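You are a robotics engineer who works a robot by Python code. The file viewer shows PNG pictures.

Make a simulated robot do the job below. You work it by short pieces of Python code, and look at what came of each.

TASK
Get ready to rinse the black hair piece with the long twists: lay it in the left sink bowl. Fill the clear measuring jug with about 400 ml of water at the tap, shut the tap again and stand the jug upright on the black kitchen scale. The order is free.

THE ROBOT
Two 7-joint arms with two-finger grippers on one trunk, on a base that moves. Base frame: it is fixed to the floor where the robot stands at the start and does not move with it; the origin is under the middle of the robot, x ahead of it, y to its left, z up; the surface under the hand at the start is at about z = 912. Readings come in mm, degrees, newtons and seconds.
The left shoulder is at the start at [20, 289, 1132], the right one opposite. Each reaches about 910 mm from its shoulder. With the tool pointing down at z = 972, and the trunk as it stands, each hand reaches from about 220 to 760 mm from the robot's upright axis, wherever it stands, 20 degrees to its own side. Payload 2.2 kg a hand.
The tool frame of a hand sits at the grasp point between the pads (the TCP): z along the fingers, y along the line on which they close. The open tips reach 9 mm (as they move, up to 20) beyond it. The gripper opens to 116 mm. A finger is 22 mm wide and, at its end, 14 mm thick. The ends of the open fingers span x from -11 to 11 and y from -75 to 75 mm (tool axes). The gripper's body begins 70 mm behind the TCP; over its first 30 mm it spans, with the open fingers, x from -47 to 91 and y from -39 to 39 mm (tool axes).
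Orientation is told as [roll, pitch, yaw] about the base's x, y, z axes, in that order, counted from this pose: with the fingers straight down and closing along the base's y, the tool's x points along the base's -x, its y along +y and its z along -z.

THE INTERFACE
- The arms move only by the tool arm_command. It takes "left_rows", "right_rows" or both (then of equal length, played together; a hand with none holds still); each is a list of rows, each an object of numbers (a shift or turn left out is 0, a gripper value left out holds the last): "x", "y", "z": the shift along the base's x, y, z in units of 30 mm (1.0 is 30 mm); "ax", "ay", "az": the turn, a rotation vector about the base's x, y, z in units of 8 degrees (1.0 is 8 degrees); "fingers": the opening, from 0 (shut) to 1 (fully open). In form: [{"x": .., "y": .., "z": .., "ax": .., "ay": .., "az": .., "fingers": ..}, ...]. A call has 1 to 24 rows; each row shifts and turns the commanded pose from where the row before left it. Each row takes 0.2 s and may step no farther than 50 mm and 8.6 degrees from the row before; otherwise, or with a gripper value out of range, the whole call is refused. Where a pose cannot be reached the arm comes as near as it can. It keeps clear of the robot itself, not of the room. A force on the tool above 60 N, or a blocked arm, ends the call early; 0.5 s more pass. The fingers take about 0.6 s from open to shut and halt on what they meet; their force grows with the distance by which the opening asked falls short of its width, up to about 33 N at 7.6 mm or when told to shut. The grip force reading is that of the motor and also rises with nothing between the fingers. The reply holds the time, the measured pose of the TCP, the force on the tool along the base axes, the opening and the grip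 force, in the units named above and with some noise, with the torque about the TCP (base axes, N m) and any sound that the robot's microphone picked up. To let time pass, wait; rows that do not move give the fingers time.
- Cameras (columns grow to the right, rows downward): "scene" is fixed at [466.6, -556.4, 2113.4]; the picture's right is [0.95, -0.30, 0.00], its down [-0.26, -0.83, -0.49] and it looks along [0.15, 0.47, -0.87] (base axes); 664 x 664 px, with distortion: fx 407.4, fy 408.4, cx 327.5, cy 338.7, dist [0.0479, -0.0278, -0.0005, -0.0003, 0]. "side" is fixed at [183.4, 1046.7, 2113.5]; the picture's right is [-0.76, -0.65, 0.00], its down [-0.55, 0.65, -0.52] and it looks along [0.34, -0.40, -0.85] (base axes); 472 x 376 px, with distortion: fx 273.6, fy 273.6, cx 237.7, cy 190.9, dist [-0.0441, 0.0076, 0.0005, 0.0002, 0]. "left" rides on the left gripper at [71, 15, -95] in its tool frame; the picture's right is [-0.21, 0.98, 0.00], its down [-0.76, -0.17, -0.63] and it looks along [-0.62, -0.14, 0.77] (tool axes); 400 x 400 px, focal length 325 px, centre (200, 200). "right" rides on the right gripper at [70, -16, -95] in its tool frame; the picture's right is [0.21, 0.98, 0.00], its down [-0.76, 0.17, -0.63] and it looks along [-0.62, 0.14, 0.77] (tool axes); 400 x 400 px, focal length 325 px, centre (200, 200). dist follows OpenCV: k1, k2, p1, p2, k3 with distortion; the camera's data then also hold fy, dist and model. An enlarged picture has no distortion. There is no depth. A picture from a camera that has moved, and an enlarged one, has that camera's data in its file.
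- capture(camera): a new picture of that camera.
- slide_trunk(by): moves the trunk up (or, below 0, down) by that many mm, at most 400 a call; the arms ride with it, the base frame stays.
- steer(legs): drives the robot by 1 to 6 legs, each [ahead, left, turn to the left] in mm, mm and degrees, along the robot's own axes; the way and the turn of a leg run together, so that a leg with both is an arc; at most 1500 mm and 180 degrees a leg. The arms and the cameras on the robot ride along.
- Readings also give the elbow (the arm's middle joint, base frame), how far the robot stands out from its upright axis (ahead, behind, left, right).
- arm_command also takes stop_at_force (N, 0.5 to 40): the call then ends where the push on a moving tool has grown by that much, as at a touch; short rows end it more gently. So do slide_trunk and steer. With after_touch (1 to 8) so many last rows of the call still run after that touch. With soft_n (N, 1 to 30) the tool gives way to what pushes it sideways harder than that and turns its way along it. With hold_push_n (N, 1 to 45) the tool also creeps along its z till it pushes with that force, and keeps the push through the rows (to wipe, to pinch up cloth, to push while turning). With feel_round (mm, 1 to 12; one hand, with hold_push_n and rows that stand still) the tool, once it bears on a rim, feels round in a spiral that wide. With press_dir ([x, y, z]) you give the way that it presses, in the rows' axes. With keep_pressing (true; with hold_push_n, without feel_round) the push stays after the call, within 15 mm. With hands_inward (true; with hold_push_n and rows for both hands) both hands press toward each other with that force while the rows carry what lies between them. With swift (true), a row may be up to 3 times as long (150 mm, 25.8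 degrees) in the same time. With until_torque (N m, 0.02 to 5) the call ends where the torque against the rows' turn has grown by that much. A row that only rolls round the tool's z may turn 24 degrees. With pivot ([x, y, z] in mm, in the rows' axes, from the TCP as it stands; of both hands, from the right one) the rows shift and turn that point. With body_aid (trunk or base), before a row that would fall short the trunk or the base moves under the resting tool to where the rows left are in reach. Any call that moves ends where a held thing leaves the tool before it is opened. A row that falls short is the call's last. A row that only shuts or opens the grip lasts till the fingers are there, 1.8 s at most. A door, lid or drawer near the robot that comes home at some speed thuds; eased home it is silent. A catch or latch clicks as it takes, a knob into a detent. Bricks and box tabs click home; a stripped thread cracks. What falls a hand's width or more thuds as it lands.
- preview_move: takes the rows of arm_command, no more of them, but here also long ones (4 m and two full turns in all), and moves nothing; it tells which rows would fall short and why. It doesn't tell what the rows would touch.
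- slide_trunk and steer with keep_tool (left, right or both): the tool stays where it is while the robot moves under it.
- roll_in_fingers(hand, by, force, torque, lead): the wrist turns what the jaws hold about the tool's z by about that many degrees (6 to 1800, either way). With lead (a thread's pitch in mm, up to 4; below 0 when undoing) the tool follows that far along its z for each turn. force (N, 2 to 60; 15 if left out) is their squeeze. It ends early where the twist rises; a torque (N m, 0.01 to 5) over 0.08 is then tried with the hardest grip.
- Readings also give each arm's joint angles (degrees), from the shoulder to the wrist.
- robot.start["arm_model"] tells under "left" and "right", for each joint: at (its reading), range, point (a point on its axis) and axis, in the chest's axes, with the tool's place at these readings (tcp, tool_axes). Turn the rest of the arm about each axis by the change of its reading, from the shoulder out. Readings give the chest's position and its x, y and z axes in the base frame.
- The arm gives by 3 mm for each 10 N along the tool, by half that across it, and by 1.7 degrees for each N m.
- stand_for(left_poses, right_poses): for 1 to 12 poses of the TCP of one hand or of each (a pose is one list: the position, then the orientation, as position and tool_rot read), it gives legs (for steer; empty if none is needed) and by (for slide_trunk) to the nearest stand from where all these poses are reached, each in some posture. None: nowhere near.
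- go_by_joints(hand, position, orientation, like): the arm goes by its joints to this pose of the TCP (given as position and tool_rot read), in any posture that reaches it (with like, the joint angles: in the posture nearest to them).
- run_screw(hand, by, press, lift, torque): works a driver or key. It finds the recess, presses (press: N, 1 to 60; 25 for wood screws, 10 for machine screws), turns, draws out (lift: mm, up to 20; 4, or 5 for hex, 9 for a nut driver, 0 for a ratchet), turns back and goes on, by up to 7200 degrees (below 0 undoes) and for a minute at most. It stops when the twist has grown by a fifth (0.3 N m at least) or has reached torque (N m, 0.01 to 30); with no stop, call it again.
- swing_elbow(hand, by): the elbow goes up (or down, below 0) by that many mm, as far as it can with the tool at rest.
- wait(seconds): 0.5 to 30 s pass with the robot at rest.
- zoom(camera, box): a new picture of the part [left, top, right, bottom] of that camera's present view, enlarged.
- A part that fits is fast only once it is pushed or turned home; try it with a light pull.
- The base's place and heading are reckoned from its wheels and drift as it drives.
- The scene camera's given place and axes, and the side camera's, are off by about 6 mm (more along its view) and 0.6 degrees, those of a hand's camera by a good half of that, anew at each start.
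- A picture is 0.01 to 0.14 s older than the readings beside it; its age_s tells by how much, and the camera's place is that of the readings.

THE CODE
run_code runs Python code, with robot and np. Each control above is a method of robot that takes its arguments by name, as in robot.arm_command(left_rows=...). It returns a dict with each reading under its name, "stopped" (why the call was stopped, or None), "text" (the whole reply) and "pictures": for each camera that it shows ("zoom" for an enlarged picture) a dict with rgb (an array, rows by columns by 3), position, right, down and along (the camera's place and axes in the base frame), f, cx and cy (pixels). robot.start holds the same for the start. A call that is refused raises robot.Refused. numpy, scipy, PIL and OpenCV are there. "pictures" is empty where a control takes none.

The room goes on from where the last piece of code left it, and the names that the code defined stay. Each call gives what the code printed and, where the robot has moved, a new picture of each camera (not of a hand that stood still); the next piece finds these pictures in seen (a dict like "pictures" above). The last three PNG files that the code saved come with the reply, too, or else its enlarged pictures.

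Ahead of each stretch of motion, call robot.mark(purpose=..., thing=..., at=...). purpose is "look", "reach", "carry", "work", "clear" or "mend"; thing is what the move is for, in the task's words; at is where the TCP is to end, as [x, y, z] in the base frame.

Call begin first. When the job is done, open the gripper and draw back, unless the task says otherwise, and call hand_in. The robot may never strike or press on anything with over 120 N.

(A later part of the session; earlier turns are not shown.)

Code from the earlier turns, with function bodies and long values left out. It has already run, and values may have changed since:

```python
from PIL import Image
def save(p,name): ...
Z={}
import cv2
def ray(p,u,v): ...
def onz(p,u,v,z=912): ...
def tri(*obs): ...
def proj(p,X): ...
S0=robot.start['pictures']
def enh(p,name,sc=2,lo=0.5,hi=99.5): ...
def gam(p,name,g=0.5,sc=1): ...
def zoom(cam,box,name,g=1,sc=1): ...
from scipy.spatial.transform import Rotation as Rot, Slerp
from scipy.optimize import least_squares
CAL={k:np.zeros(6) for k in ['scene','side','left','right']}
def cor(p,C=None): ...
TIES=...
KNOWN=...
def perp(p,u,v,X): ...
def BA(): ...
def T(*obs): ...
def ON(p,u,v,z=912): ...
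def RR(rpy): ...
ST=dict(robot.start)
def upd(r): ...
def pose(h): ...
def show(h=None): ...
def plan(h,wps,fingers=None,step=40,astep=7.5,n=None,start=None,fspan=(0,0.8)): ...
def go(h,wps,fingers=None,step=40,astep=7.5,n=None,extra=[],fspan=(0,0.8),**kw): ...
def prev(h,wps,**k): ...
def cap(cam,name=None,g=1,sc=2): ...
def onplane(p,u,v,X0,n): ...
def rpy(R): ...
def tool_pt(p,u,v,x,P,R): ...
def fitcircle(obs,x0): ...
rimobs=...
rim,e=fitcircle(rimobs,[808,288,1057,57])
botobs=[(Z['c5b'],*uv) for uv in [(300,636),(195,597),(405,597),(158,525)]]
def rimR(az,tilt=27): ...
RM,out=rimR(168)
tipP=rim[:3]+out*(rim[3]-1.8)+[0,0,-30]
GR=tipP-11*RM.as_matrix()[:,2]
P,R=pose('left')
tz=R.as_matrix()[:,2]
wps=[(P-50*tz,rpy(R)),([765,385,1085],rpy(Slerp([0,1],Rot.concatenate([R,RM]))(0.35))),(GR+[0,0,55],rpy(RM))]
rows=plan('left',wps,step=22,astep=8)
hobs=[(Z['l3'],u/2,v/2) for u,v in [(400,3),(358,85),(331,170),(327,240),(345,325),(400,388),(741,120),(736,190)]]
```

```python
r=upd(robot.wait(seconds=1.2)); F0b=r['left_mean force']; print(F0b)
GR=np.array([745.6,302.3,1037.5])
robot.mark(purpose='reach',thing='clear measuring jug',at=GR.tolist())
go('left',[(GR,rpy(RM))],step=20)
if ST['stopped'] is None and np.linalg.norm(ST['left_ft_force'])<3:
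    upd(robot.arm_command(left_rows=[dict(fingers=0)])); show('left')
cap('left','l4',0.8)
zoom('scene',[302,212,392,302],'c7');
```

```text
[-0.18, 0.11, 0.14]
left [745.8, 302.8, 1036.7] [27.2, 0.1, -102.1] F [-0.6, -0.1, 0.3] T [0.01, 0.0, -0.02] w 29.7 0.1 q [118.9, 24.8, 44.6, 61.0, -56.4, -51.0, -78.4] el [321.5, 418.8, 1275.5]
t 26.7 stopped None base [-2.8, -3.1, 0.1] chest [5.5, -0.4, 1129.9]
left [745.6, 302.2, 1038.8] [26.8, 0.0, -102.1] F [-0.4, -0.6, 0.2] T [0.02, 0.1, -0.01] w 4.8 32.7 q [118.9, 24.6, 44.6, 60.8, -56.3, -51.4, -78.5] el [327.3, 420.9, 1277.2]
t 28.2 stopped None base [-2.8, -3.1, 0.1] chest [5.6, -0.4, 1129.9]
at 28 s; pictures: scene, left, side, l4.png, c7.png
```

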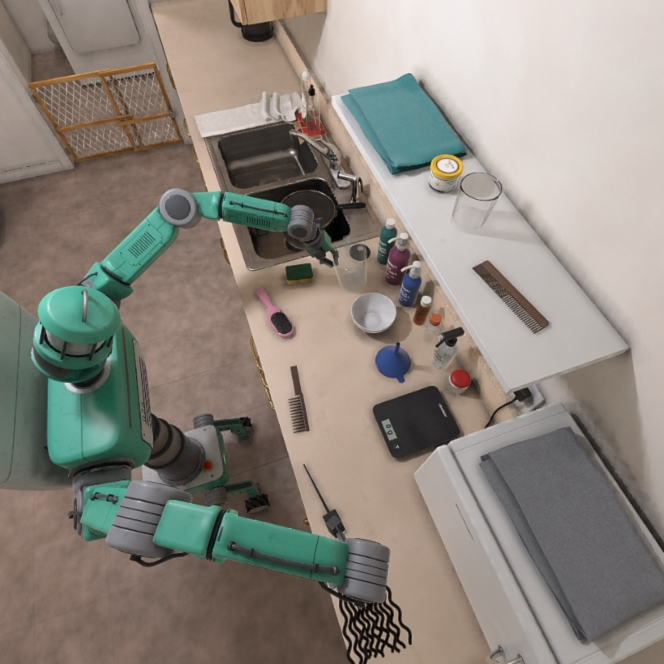

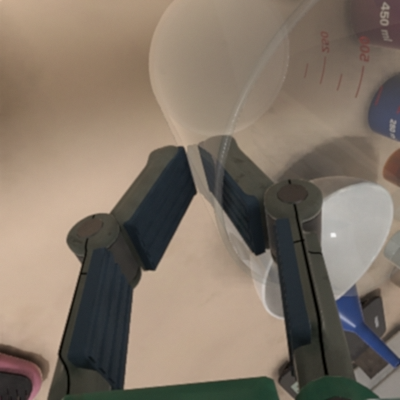

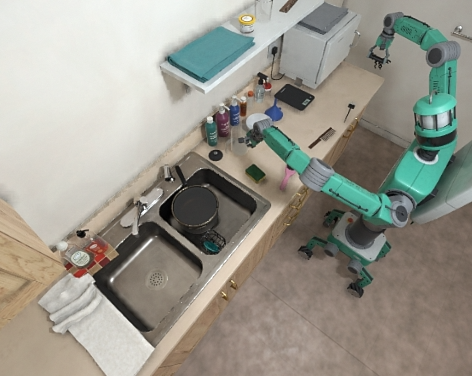

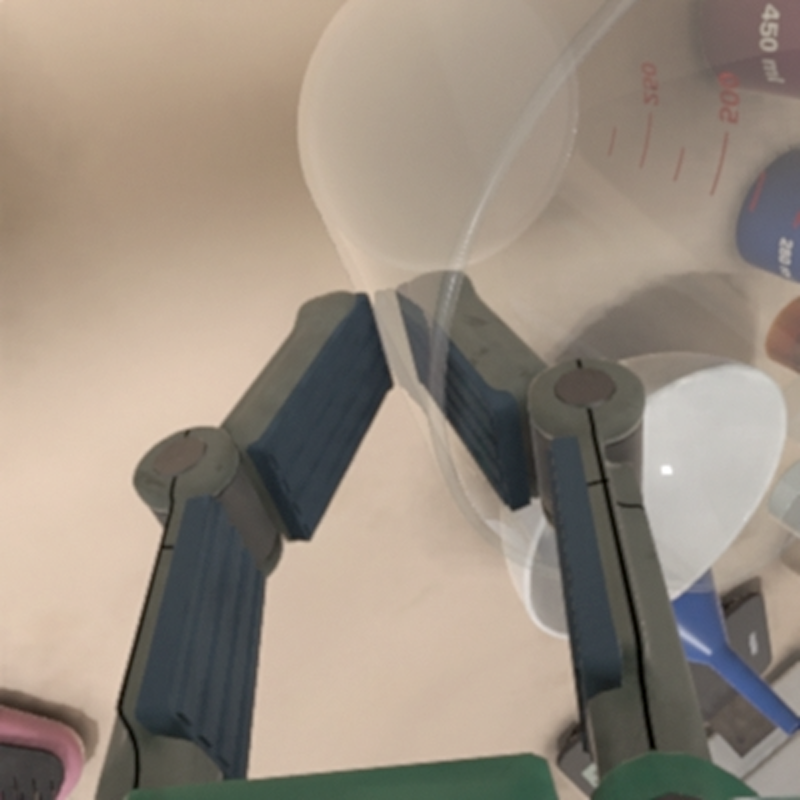

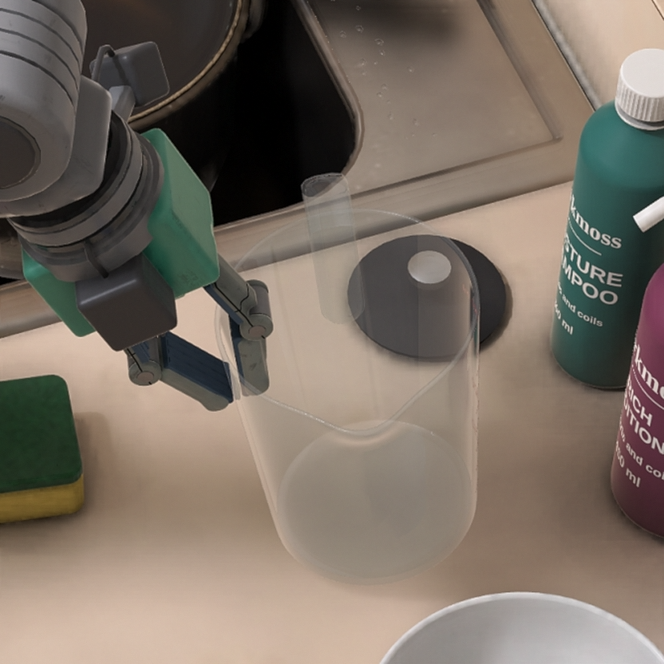

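```python
zoom('side',[205,105,275,175],'s7',1,2);
H=146.;RT=58.3;RB=50.
def circ(B,Rj,h,r,m=90):
    a=np.linspace(0,2*np.pi,m); return B+Rj.apply(np.c_[r*np.cos(a),r*np.sin(a),np.full(m,h)])
def raydist(p,u,v,pts):
    o,d=ray(cor(p),u,v); w=pts-o; return np.min(np.linalg.norm(w-np.outer(w@d,d),axis=1))
def fitjug(top,bot,x0):
    def res(x):
        Rj=Rot.from_rotvec(np.radians([x[3],x[4],0])); ct=circ(x[:3],Rj,H,RT,900); cb=circ(x[:3],Rj,1.5,RB,900)
        return [raydist(*o,ct) for o in top]+[raydist(*o,cb) for o in bot]
    s=least_squares(res,x0,diff_step=None,x_scale=1); return s.x,np.round(s.fun,1)
def overlay(p,B,Rj,name,sc=2,extra=[]):
    im=cv2.resize(np.asarray(p['rgb']).astype(np.uint8),None,fx=sc,fy=sc,interpolation=cv2.INTER_CUBIC)
    for h,r in [(H,RT),(1.5,RB)]+extra:
        for X in circ(B,Rj,h,r,60):
            u,v=proj(cor(p),X)*sc
            if abs(u)<5000 and abs(v)<5000: cv2.circle(im,(int(u),int(v)),1,(0,255,0),-1)
    Image.fromarray(im).save(name)
top=[(Z['c7'],*uv) for uv in [(350,210),(270,236),(430,233),(477,310),(455,365),(217,335)]]+[(Z['l4'],u/2,v/2) for u,v in [(620,5),(540,100),(478,210),(443,320),(438,420),(470,505)]]
bot=[(Z['c7'],*uv) for uv in [(378,582),(300,555),(450,552),(476,505),(279,520)]]+[(Z['l4'],u/2,v/2) for u,v in [(345,3),(308,65),(298,130),(578,115),(540,212),(470,258)]]
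xj,e=fitjug(top,bot,[822,286,920,-1.5,-8]); print(xj,e)
Rj=Rot.from_rotvec(np.radians([xj[3],xj[4],0]))
overlay(Z['l4'],xj[:3],Rj,'o1.png');overlay(Z['s7'],xj[:3],Rj,'o2.png');overlay(Z['c7'],xj[:3],Rj,'o3.png',1)
```

```text
[821.4 288.2 921.5  -1.4  -8.6] [0.6 0.1 0.8 2.  2.3 0.5 0.2 0.5 0.6 0.9 1.3 1.5 1.5 2.9 0.5 0.1 2.  1.1 1.1 2.6 2.1 1.7 2. ]
at 28 s; pictures: o1.png, o2.png, o3.png
```

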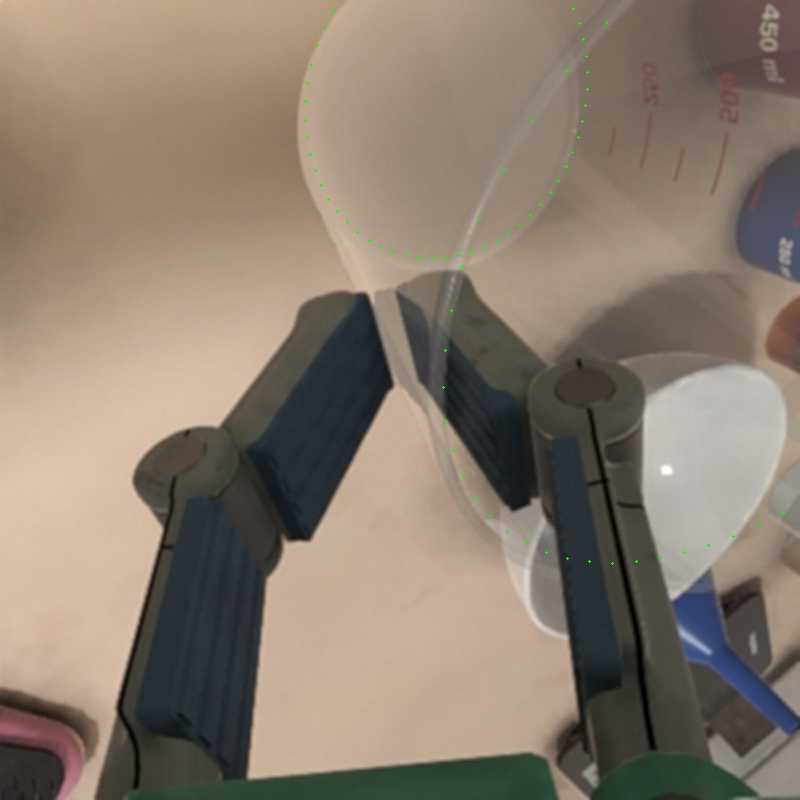

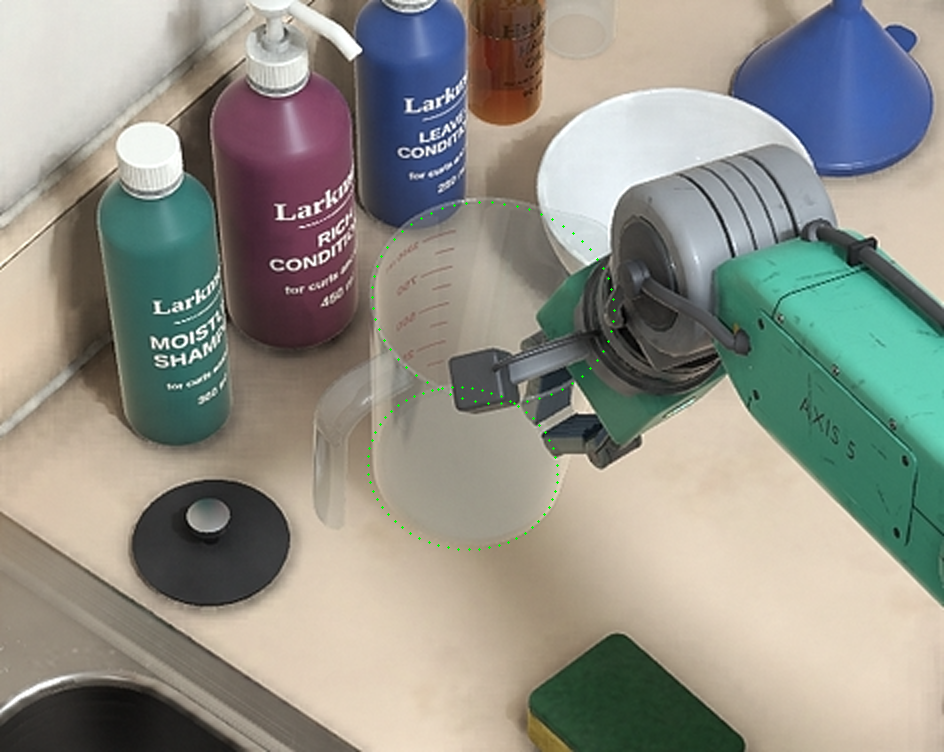

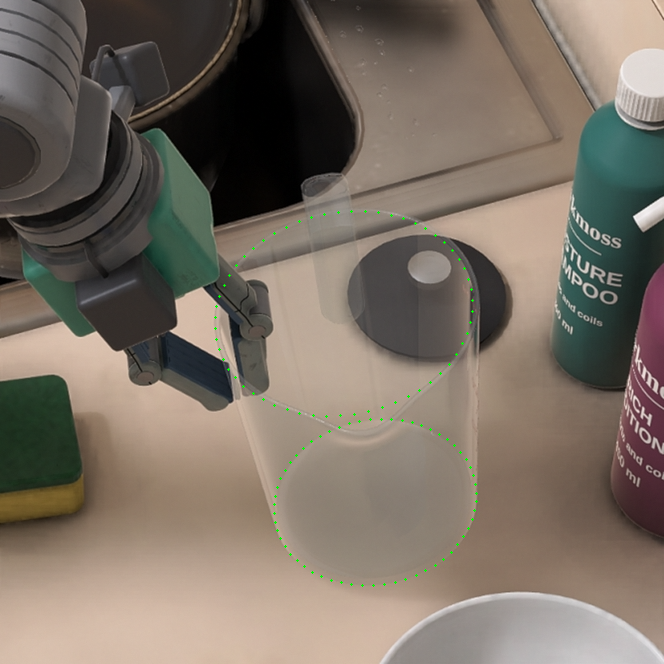

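```python
print('pot',T((Z['sink'],387,396),(S0['side'],195,205)))
print('cabinet',T((Z['far'],340,90),(S0['side'],68,270)))
P,R=pose('left')
JB=R.inv().apply(xj[:3]-P); JR=R.inv()*Rj   # jug bottom and axes in the tool frame
RL=Rj.inv()*R; print(rpy(RL),RL.apply(JB))
robot.mark(purpose='carry',thing='clear measuring jug',at=[520,230,1145])
go('left',[([738,303,1085],rpy(Slerp([0,1],Rot.concatenate([R,RL]))(0.6))),([660,280,1138],rpy(RL)),([520,230,1145],rpy(RL))],step=32)
cap('left','l5',0.8);
```

```text
pot (array([764.4, 697. , 901.3]), [0.8, 0.8])
cabinet (array([ 685.5, 1211.1, 1341.2]), [3.0, 3.0])
[  18.1   -0.4 -102.1] [  57.5  -11.1 -127.6]
left [648.1, 276.7, 1138.3] [18.4, -0.2, -101.8] F [-0.4, -1.2, -0.3] T [-0.03, 0.0, 0.0] w 0.0 26.6 q [134.6, 27.5, 45.2, 74.9, -53.3, -66.4, -71.0] el [269.6, 435.7, 1351.6]
t 30.0 stopped stopped in row 7 (left hand): the held thing left the tool; the commanded pose is now the measured one base [-2.9, -3.1, 0.1] chest [5.0, -0.3, 1131.6]
at 30 s; pictures: scene, left, side, l5.png
```

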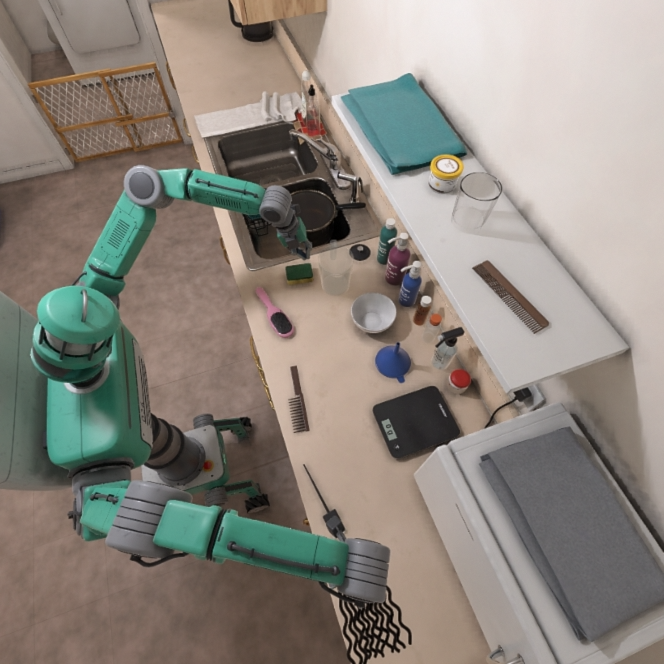

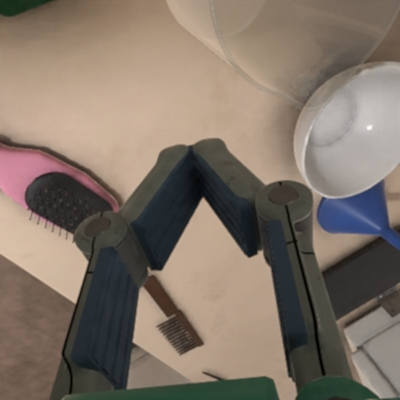

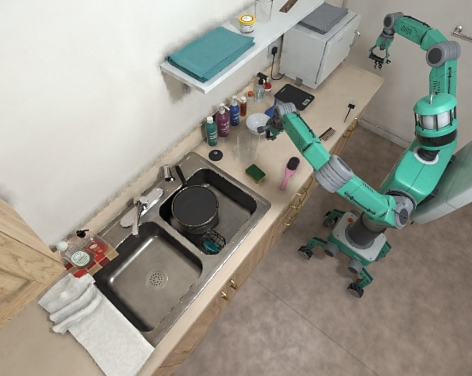

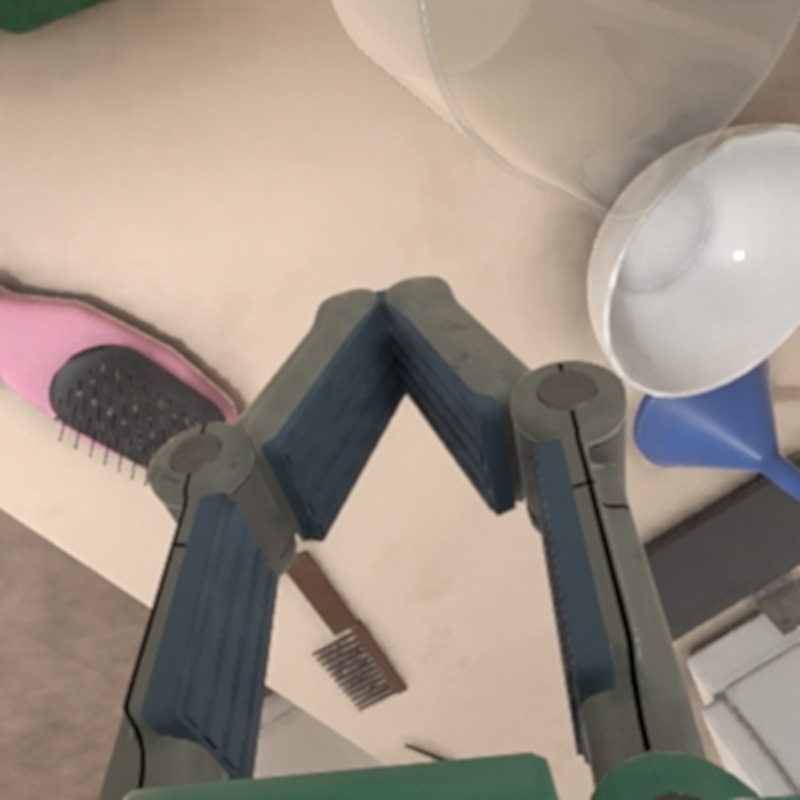

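```python
print(ST['text'])
zoom('side',[205,105,285,185],'s8',1,2);
zoom('scene',[282,222,392,332],'c8');
zoom('left',[130,110,280,260],'l8',0.7,2);
```

```text
clock: 30.0
left_position: [648.1, 276.7, 1138.3]
left_tool_rot: [18.4, -0.2, -101.8]
left_ft_force: [-0.4, -1.2, -0.3]
left_ft_torque: [-0.03, 0.0, 0.0]
left_grip_width: 0.0
left_gripper_force: 26.6
left_joint angles: [134.6, 27.5, 45.2, 74.9, -53.3, -66.4, -71.0]
left_elbow: [269.6, 435.7, 1351.6]
right_position: [515.1, -571.0, 1187.3]
right_tool_rot: [-0.3, -0.4, -88.2]
right_ft_force: [0.3, -0.8, -1.0]
right_ft_torque: [0.04, 0.02, 0.03]
right_grip_width: 82.4
right_gripper_force: 28.6
right_joint angles: [150.3, 16.3, -24.7, 64.9, -1.3, -81.4, 59.1]
right_elbow: [215.4, -402.8, 1418.9]
left joints allow a turn about the tool's z of: [100.0, -290.0]
trunk travel left (down, up): [-275.0, 215.0]
robot x, y, heading: [-2.9, -3.1, 0.1]
stands out: [674.0, 274.0, 520.0, 623.0]
chest position: [5.0, -0.3, 1131.6]
chest axes: [[1.0, 0.0, -0.0049], [0.0, 1.0, 0.001], [0.0049, -0.001, 1.0]]
stopped in row 7 (left hand): the held thing left the tool; the commanded pose is now the measured one
at 31 s; pictures: s8.png, c8.png, l8.png
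```

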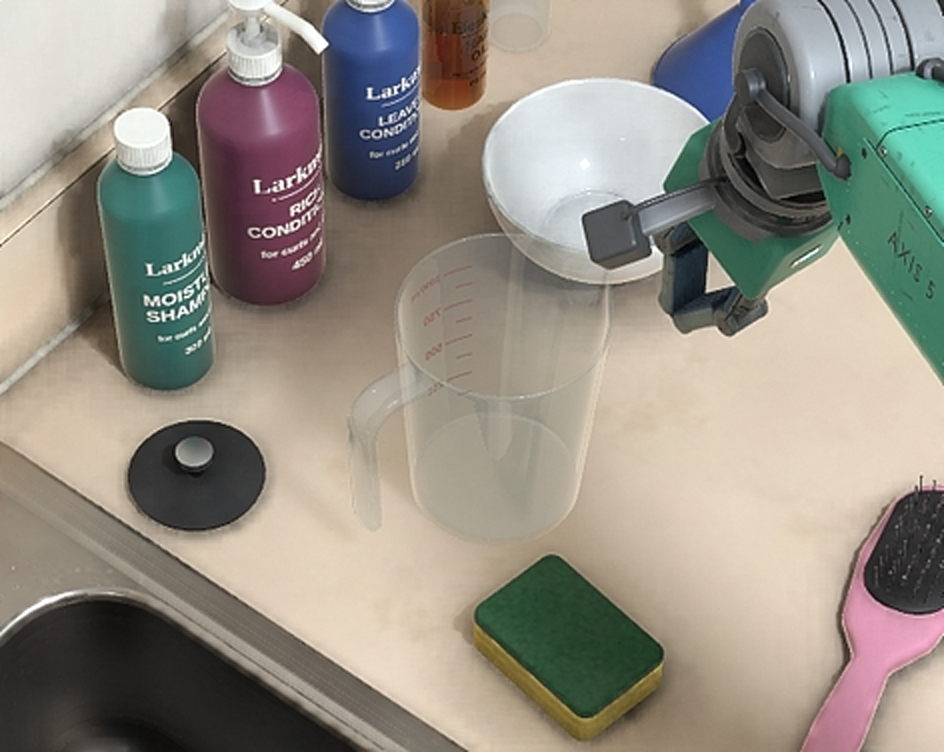

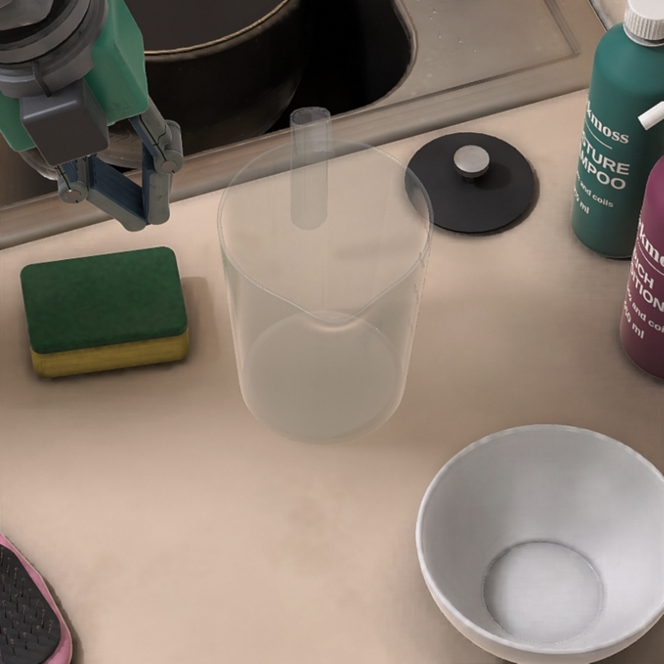

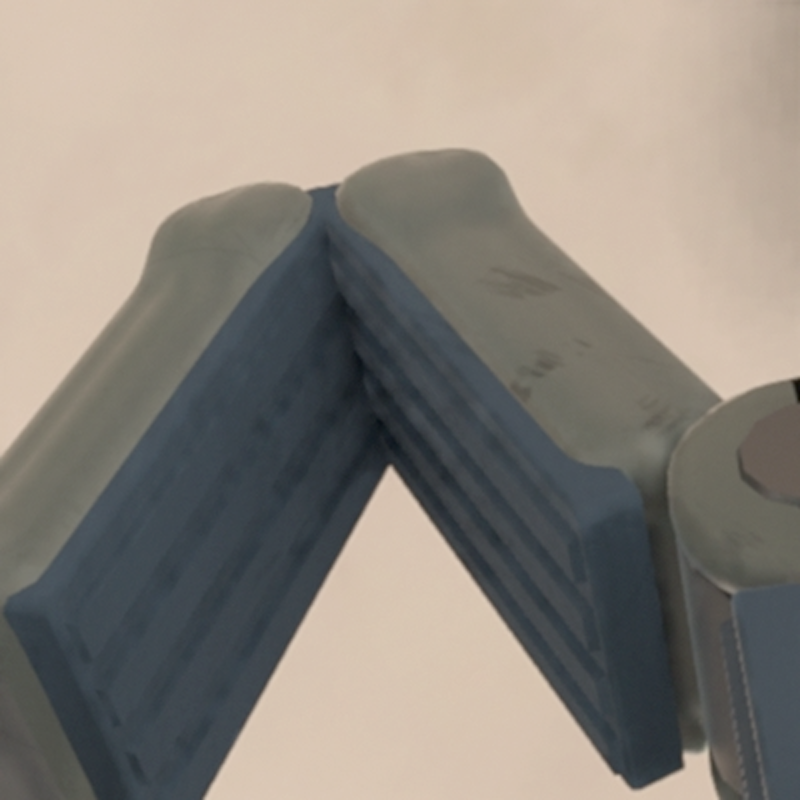

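```python
top=[(Z['c8'],*uv) for uv in [(218,225),(433,218),(350,141),(250,165),(238,275),(412,275)]]+[(Z['s8'],u/2,v/2) for u,v in [(393,315),(500,398),(500,234),(425,373),(585,365),(430,255)]]+[(Z['l5'],u/2,v/2) for u,v in [(423,10),(435,70),(465,128),(798,20),(770,70)]]
bot=[(Z['c8'],*uv) for uv in [(322,443),(262,420),(385,420)]]+[(Z['s8'],u/2,v/2) for u,v in [(497,543),(430,520),(562,520)]]+[(Z['l5'],u/2,v/2) for u,v in [(333,5),(355,42)]]
xj,e=fitjug(top,bot,[745,290,912,0,0]); print(xj,e)
rim,e=fitcircle(top,[745,290,1058,58]); print(rim,e)
print('handle',ON(Z['c8'],311,113,1045),'lip',ON(Z['c8'],332,321,1060))
print('bowl',ON(Z['c8'],551,541,978),ON(Z['jugs'],203,511,978),'sponge',ON(Z['c8'],104,300,943))
print('cabinet',[ON(Z['far'],*uv,1370) for uv in [(340,90),(595,45)]],ON(S0['side'],68,270,1370))
```

```text
[754.1 294.2 912.9   0.3   0. ] [1.2 3.  1.  1.8 1.  3.2 3.  0.2 1.2 1.6 3.2 1.6 4.1 4.4 3.8 2.5 1.9 2.2 4.2 0.2 4.  1.1 2.8 4.2 3.7]
[ 755.2  293.4 1056.6   59.5] [-1.4  1.   1.9 -1.1 -0.2  0.7  1.  -2.8  1.7 -1.2 -4.9  1.2  3.3  3.7  3.2 -3.4 -2.6]
handle [ 776.7  382.2 1045. ] lip [ 737.8  224.8 1060. ]
bowl [826.5 105.5 978. ] [827.5 104.  978. ] sponge [642.9 367.9 943. ]
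cabinet [array([ 680., 1149., 1370.]), array([ 999.7, 1161.3, 1370. ])] [ 663.3 1204.2 1370. ]
at 31 s; pictures: none, as the robot has not moved
```

```python
cap('left','l6',0.8)
print(fitcircle(top[:12],[745,290,1058,58]))
overlay(Z['l6'],np.array([757,292,912.]),Rot.identity(),'o1.png')
```

```text
(array([ 756.8,  293. , 1057.6,   59.1]), array([ 0.6, -0.3,  0.8, -0.3,  2. ,  0.4,  0.3, -0.3, -0.2,  0. , -2.4, -0.8]))
at 31 s; pictures: l6.png, o1.png
```

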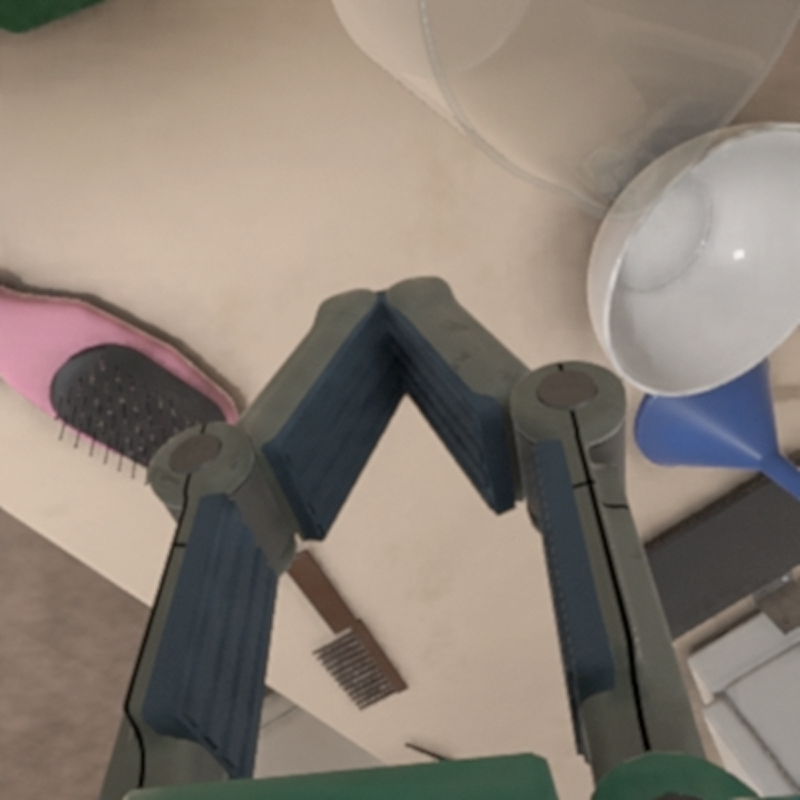

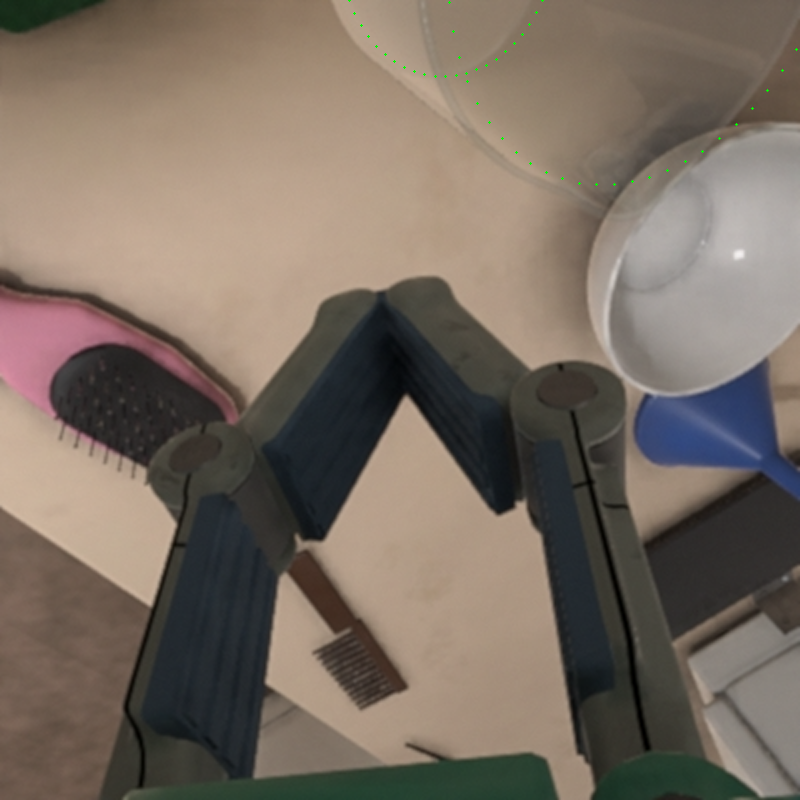

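```python
TIES[0]+= [(Z['l1'],513/2,22/2),(Z['l2'],580/2,88/2)]
TIES[7]+= [(Z['l1'],355/2,5/2)]
TIES+= [[(Z['l3'],669/2,155/2),(Z['s6'],437/2,255/2),(Z['l2'],85/2,569/2)],
        [(Z['l6'],610/2,217/2),(Z['c8'],332,321)],
        [(Z['l6'],300/2,560/2),(S0['right'],315,46),(seen['scene']|{'cam':'scene'},294,366)]]
TIES[3]+=[(Z['l1'],500/2,507/2),(Z['l2'],520/2,655/2)]
for t in TIES: print(T(*t))
P6,R6=pose('left')
SYM=[(Z['l6'],P6,R6,(195,452),(565,390),11),(Z['l6'],P6,R6,(324,535),(499,512),-10),(Z['l6'],P6,R6,(404,392),(404,392),-10),(Z['l6'],P6,R6,(383,295),(383,295),10)]
def BA2(ties):
    names=list(CAL)
    def res(x):
        C={n:x[6*i:6*i+6] for i,n in enumerate(names)}; r=[]
        for n in names:
            s=np.array([4,4,7,.45,.45,.45])*(1 if n in('scene','side') else .6); r+=list(C[n]/s)
        for t in ties:
            ob=[(cor(p,C),u,v) for p,u,v in t]; X,_=tri(*ob)
            for o in ob: r+=list(perp(*o,X)/1.3)
        for X,p,u,v in KNOWN: r+=list(perp(cor(p,C),u,v,X)/1.5)
        for p,P,R,a,b,xx in SYM:
            ys=[]
            for uv in(a,b):
                o,d=ray(cor(p,C),uv[0]/2,uv[1]/2); o=R.inv().apply(o-P); d=R.inv().apply(d); ys.append((o+d*(xx-o[0])/d[0])[1])
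            r.append(np.mean(ys)/0.6)
        return np.array(r)
    s=least_squares(res,np.concatenate([CAL[n] for n in names]),loss='soft_l1',f_scale=2)
    for i,n in enumerate(names): CAL[n]=s.x[6*i:6*i+6]; print(n,np.round(CAL[n],2).tolist())
    print('cost',s.cost,s.fun[-4:])
CAL0={k:v.copy() for k,v in CAL.items()}
BA2(TIES[:-1])
for t in TIES: print(T(*t))
rim,e=fitcircle(top,[755,290,1058,58]); print(rim,e)
print(fitjug(top,bot,[745,290,912,0,0]))
print(fitcircle(rimobs+hobs,[806,289,1058,58]))
for nm,(u,v,x) in dict(tip=(383,292,10),Lbase=(266,447,10),Rbase=(476,398,10),Lkn=(195,452,11),Rkn=(565,390,11)).items(): print(nm,tool_pt(Z['l6'],u/2,v/2,x,P6,R6))
```

```text
(array([890.6, 407. , 940.7]), [1.8, 1.0, 1.7, 2.5, 1.2])
(array([ 866.3,  876.7, 1083.3]), [0.5, 0.5])
(array([ 837.9,  -59.5, 1039.1]), [0.9, 1.0, 1.2])
(array([ 965.8,  349.7, 1107.6]), [1.8, 2.0, 0.8, 1.3])
(array([ 984.8,   -8.4, 1036.8]), [0.8, 0.8])
(array([ 982.8,   61.3, 1039.7]), [0.1, 0.1])
(array([ 907. ,  718.7, 1020.8]), [0.3, 0.3])
(array([838. , 379.7, 944.8]), [1.7, 1.5, 2.5, 1.5])
(array([ 940.6,  101.1, 1511.8]), [0.3, 0.3])
(array([827. , 104.2, 977.7]), [0.5, 0.9, 0.8, 1.1])
(array([ 741.9, -321.1,  933.5]), [0.4, 0.4])
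(array([ 482.3, -577.9,  923.6]), [0.2, 0.2])
(array([641.7, 368.6, 943.7]), [1.6, 2.2, 0.7])
(array([ 857. ,  265.6, 1036.4]), [1.2, 1.2, 0.2])
(array([ 734.6,  227.1, 1054.4]), [4.6, 4.6])
(array([525.7,  20.5, 922.4]), [2.3, 0.8, 2.1])
scene [-1.52, 1.2, 2.89, 0.05, -0.25, -0.1]
side [1.18, 0.26, -2.93, -0.46, -0.17, -0.28]
left [4.1, -1.64, 4.74, 0.15, -0.31, -0.14]
right [1.59, 0.3, 3.47, -0.01, 0.09, -0.03]
cost 22.01232150591356 [-0.6  0.7 -0.9 -0.2]
(array([889.2, 410.2, 940.2]), [1.3, 0.7, 1.2, 1.3, 0.6])
(array([ 863.1,  879.4, 1083.4]), [0.2, 0.2])
(array([ 838.1,  -57.6, 1038. ]), [1.0, 0.9, 1.3])
(array([ 965.5,  353.2, 1105.8]), [1.6, 0.9, 0.5, 0.7])
(array([ 984.9,   -5.8, 1035.7]), [0.7, 0.7])
(array([ 982.7,   64. , 1038.7]), [0.2, 0.2])
(array([ 904.4,  721.6, 1020.7]), [0.2, 0.2])
(array([837. , 382.8, 944. ]), [1.6, 1.9, 1.7, 0.5])
(array([ 940.8,  104.2, 1511.3]), [0.1, 0.1])
(array([826.7, 106.5, 976.4]), [0.4, 1.2, 1.1, 0.8])
(array([ 742.8, -319.9,  932.3]), [0.4, 0.4])
(array([ 483.7, -578. ,  922.9]), [0.1, 0.1])
(array([640. , 370.7, 943.3]), [1.8, 2.6, 1.0])
(array([ 859.2,  266.6, 1035.9]), [1.3, 1.5, 1.0])
(array([ 735.2,  228.1, 1056.2]), [2.2, 2.2])
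(array([526.3,  21. , 921.7]), [0.7, 1.4, 0.9])
[ 755.6  294.8 1057.4   59.3] [ 0.8 -0.6  0.6 -0.4  2.3  0.2  0.7 -0.4 -0.6  0.4 -3.  -0.7 -0.5  0.2  0.4 -0.   0.6]
(array([755.2, 295.5, 912.9,   0.1,  -0.1]), array([1. , 1. , 0.1, 0.9, 3.1, 2.4, 2. , 0.9, 0.2, 1.7, 1.8, 0.1, 0.2, 0.9, 1. , 0.2, 0.6, 1.6, 2. , 1.2, 2.2, 0.7, 0.6, 1.4, 1.5]))
(array([ 806.2,  290.7, 1059.6,   58.3]), array([ 2.2, -0.3, -0.4, -0.8,  2.3, -0.6,  3.1, -0.2,  2.5, -2.2,  1. , -0. , -2.6, -0.9, -1.8, -1.4, -1.3, -0.8, -1.6,  0. ,  3.8]))
tip [10.  -0.1 14.9]
Lbase [ 10.  -16.2 -22.9]
Rbase [ 10.   14.1 -19.8]
Lkn [ 11.  -26.6 -22.6]
Rkn [ 11.   25.9 -22.4]
at 31 s; pictures: none, as the robot has not moved
```

```python
RM,out=rimR(168,18)
tipP=np.array([755.5,295,1058])+out*55.5+[0,0,-32]; GR=tipP-15*RM.as_matrix()[:,2]; print(GR)
robot.mark(purpose='mend',thing='clear measuring jug',at=GR.tolist())
go('left',[(GR+[0,0,50],rpy(RM)),(GR,rpy(RM))],fingers=0.27,step=22,fspan=(0,0.15))
assert ST['stopped'] is None and np.linalg.norm(ST['left_ft_force'])<3
upd(robot.arm_command(left_rows=[dict(fingers=0)])); show('left')
zoom('left',[150,110,290,250],'g0',0.8,2)
go('left',[(GR+[0,0,13],rpy(RM))],step=15)
zoom('left',[150,110,290,250],'g1',0.8,2)
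r=upd(robot.wait(seconds=2)); show('left'); print(r['left_mean force'])
zoom('left',[150,110,290,250],'g2',0.8,2);
```

```text
[ 696.7  307.5 1040.3]
left [697.1, 307.9, 1038.7] [18.2, -0.2, -102.0] F [-1.0, -0.2, 0.6] T [0.01, -0.01, 0.0] w 29.6 0.0 q [123.4, 26.4, 42.4, 67.4, -53.8, -58.7, -77.0] el [316.6, 432.0, 1297.3]
t 32.9 stopped None base [-2.8, -3.1, 0.1] chest [5.0, -0.1, 1131.6]
left [695.8, 307.7, 1040.2] [18.2, 0.0, -102.0] F [-1.0, 0.0, 4.6] T [0.0, 0.08, 0.02] w 4.8 32.9 q [123.4, 26.3, 42.3, 67.3, -53.8, -58.8, -77.0] el [313.6, 430.5, 1296.3]
t 34.4 stopped None base [-2.8, -3.1, 0.1] chest [4.6, -0.3, 1131.6]
left [697.0, 307.6, 1050.5] [18.0, -0.1, -102.0] F [0.5, 0.3, -2.2] T [0.01, 0.08, 0.01] w 4.3 33.0 q [123.3, 26.5, 44.0, 66.0, -54.3, -61.0, -77.5] el [312.7, 434.2, 1298.0]
t 35.6 stopped None base [-2.8, -3.1, 0.1] chest [5.2, 0.0, 1131.9]
left [697.1, 307.6, 1050.4] [18.0, -0.1, -102.0] F [-0.8, -0.8, -1.3] T [0.0, 0.12, -0.02] w 4.3 32.4 q [123.3, 26.5, 44.0, 66.0, -54.3, -61.0, -77.4] el [312.0, 431.0, 1297.2]
t 37.6 stopped None base [-2.8, -3.1, 0.1] chest [5.2, 0.0, 1131.9]
[0.04, 0.11, -1.59]
at 38 s; pictures: scene, left, side, g0.png, g1.png, g2.png
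```

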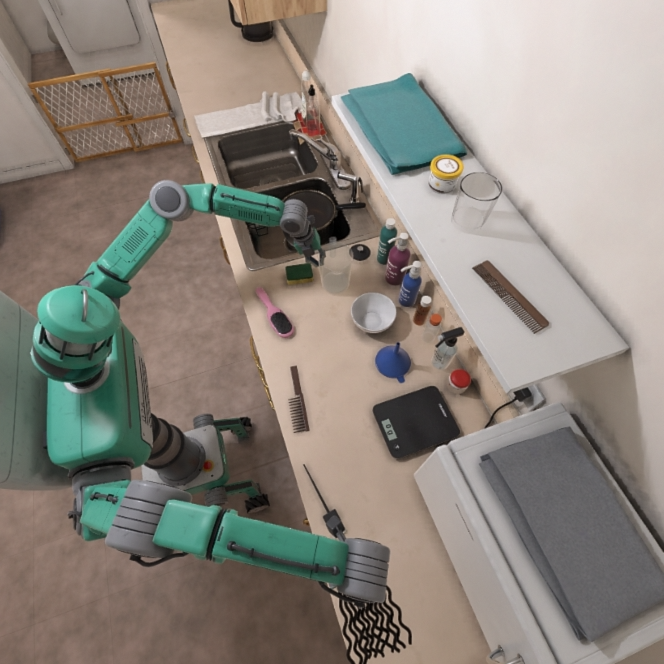

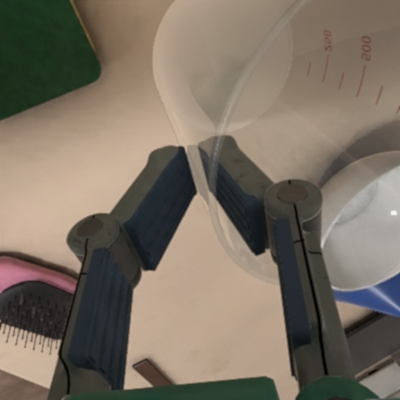

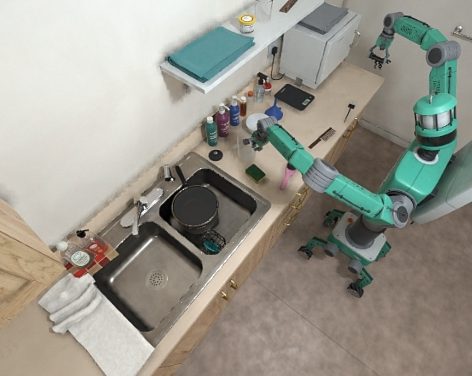

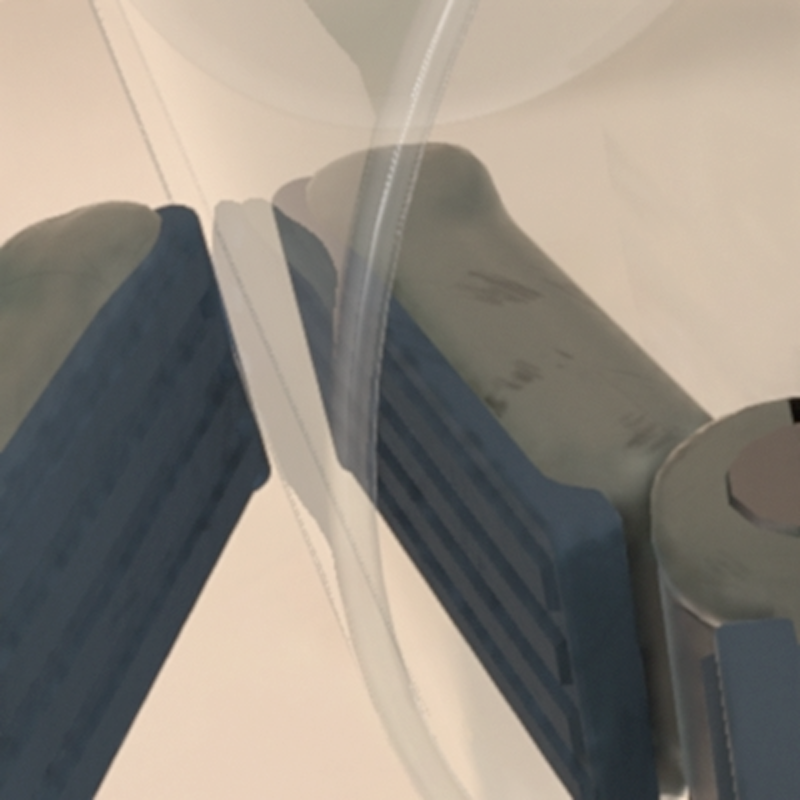

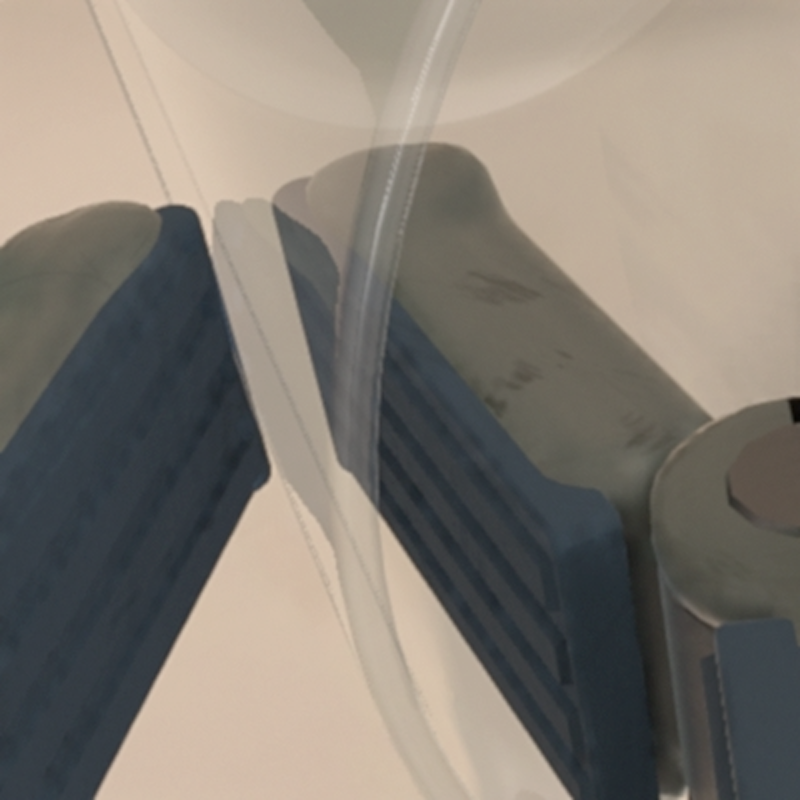

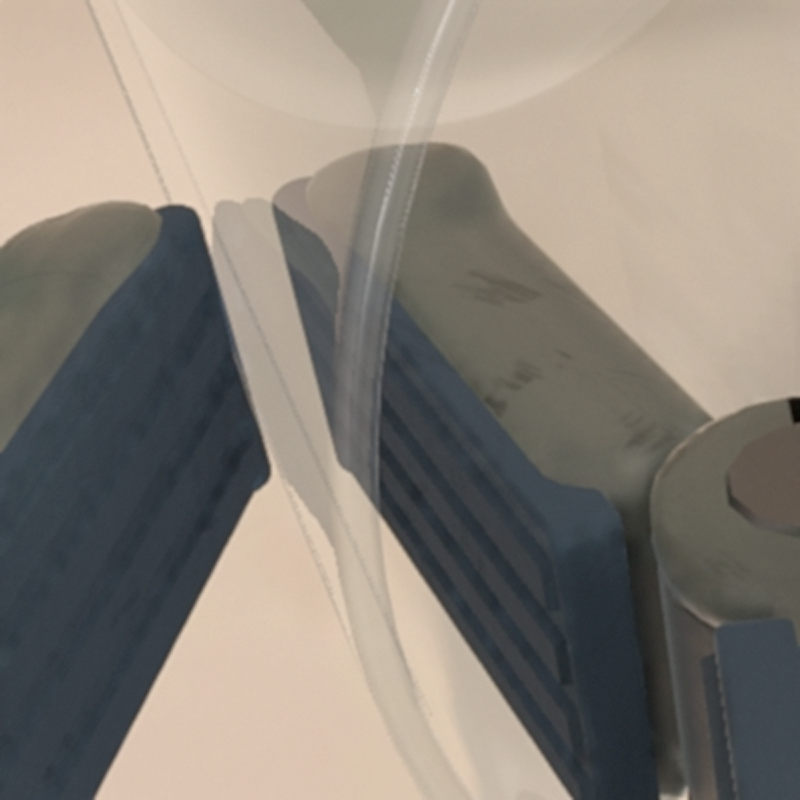

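```python
FJ=r['left_mean force']
P,R=pose('left')
JB=R.inv().apply(np.array([755.8,295,923.3])-P)
robot.mark(purpose='carry',thing='clear measuring jug',at=[540,230,1105])
go('left',[([680,290,1088],None),([540,230,1105],None)],step=22)
zoom('left',[150,110,290,250],'g3',0.8,2);
```

```text
left [539.6, 229.1, 1106.7] [18.0, 0.0, -101.9] F [0.3, 0.1, -1.5] T [0.01, 0.08, 0.01] w 4.3 32.9 q [145.6, 30.8, 41.4, 102.7, -57.5, -57.7, -52.8] el [221.5, 456.0, 1385.5]
t 40.4 stopped None base [-2.8, -3.1, 0.1] chest [4.9, -0.7, 1130.3]
at 40 s; pictures: scene, left, side, g3.png
```

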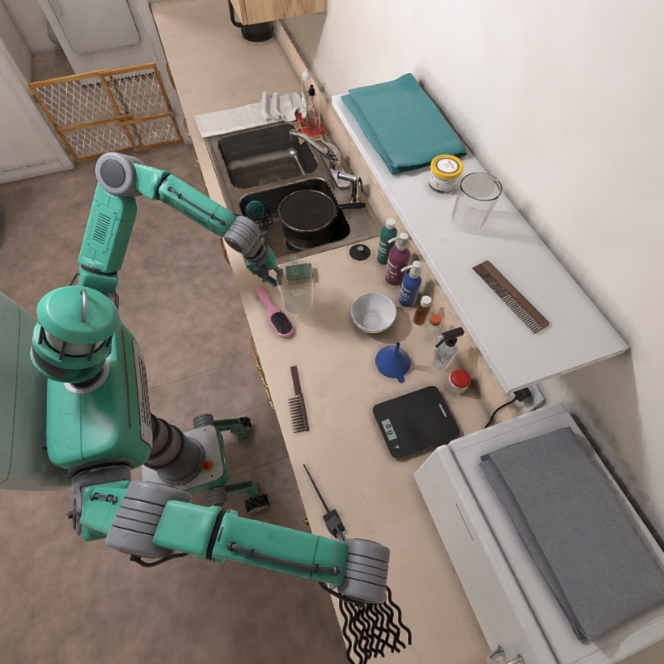

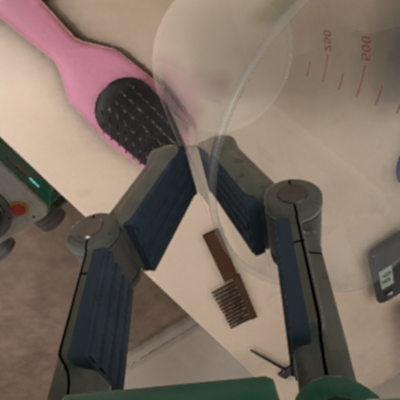

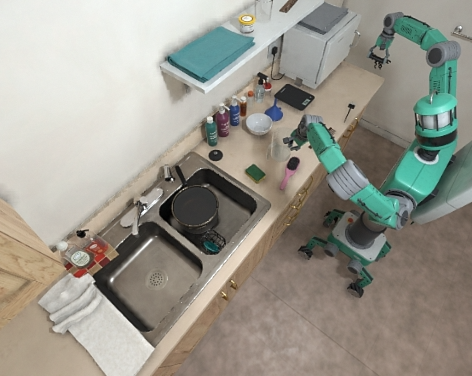

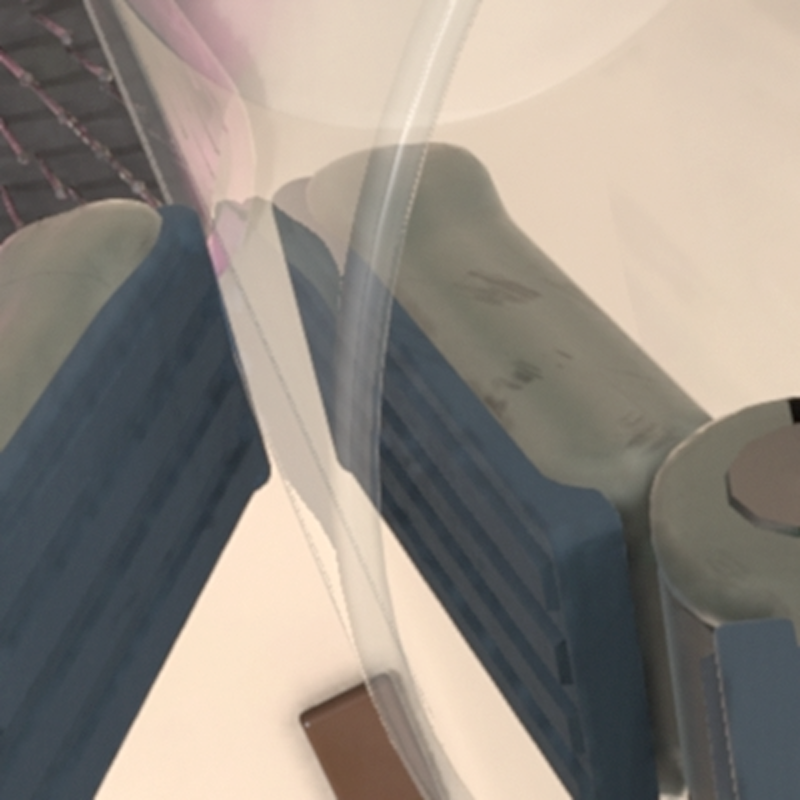

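```python
robot.mark(purpose='carry',thing='clear measuring jug and black hair piece',at=[605,1272,1106])
upd(robot.steer(legs=[[67,1043,0]])); show()
zoom('left',[150,110,290,250],'g4',0.8,2);
```

```text
left [596.8, 1281.2, 1106.3] [18.0, 0.0, -100.7] F [0.4, 0.7, -0.9] T [0.0, 0.1, 0.01] w 4.3 33.1 q [145.7, 30.8, 41.4, 102.9, -57.6, -57.6, -52.8] el [271.1, 1502.3, 1387.0]
right [589.3, 480.4, 1188.8] [-0.4, -0.4, -86.8] F [-0.5, 0.4, -0.1] T [0.04, 0.01, 0.0] w 82.4 29.4 q [150.3, 16.4, -24.7, 64.9, -1.3, -81.3, 59.1] el [287.0, 642.2, 1418.2]
t 45.9 stopped None base [60.0, 1038.8, 1.3] chest [67.2, 1039.4, 1130.7]
at 46 s; pictures: scene, right, left, side, g4.png
```

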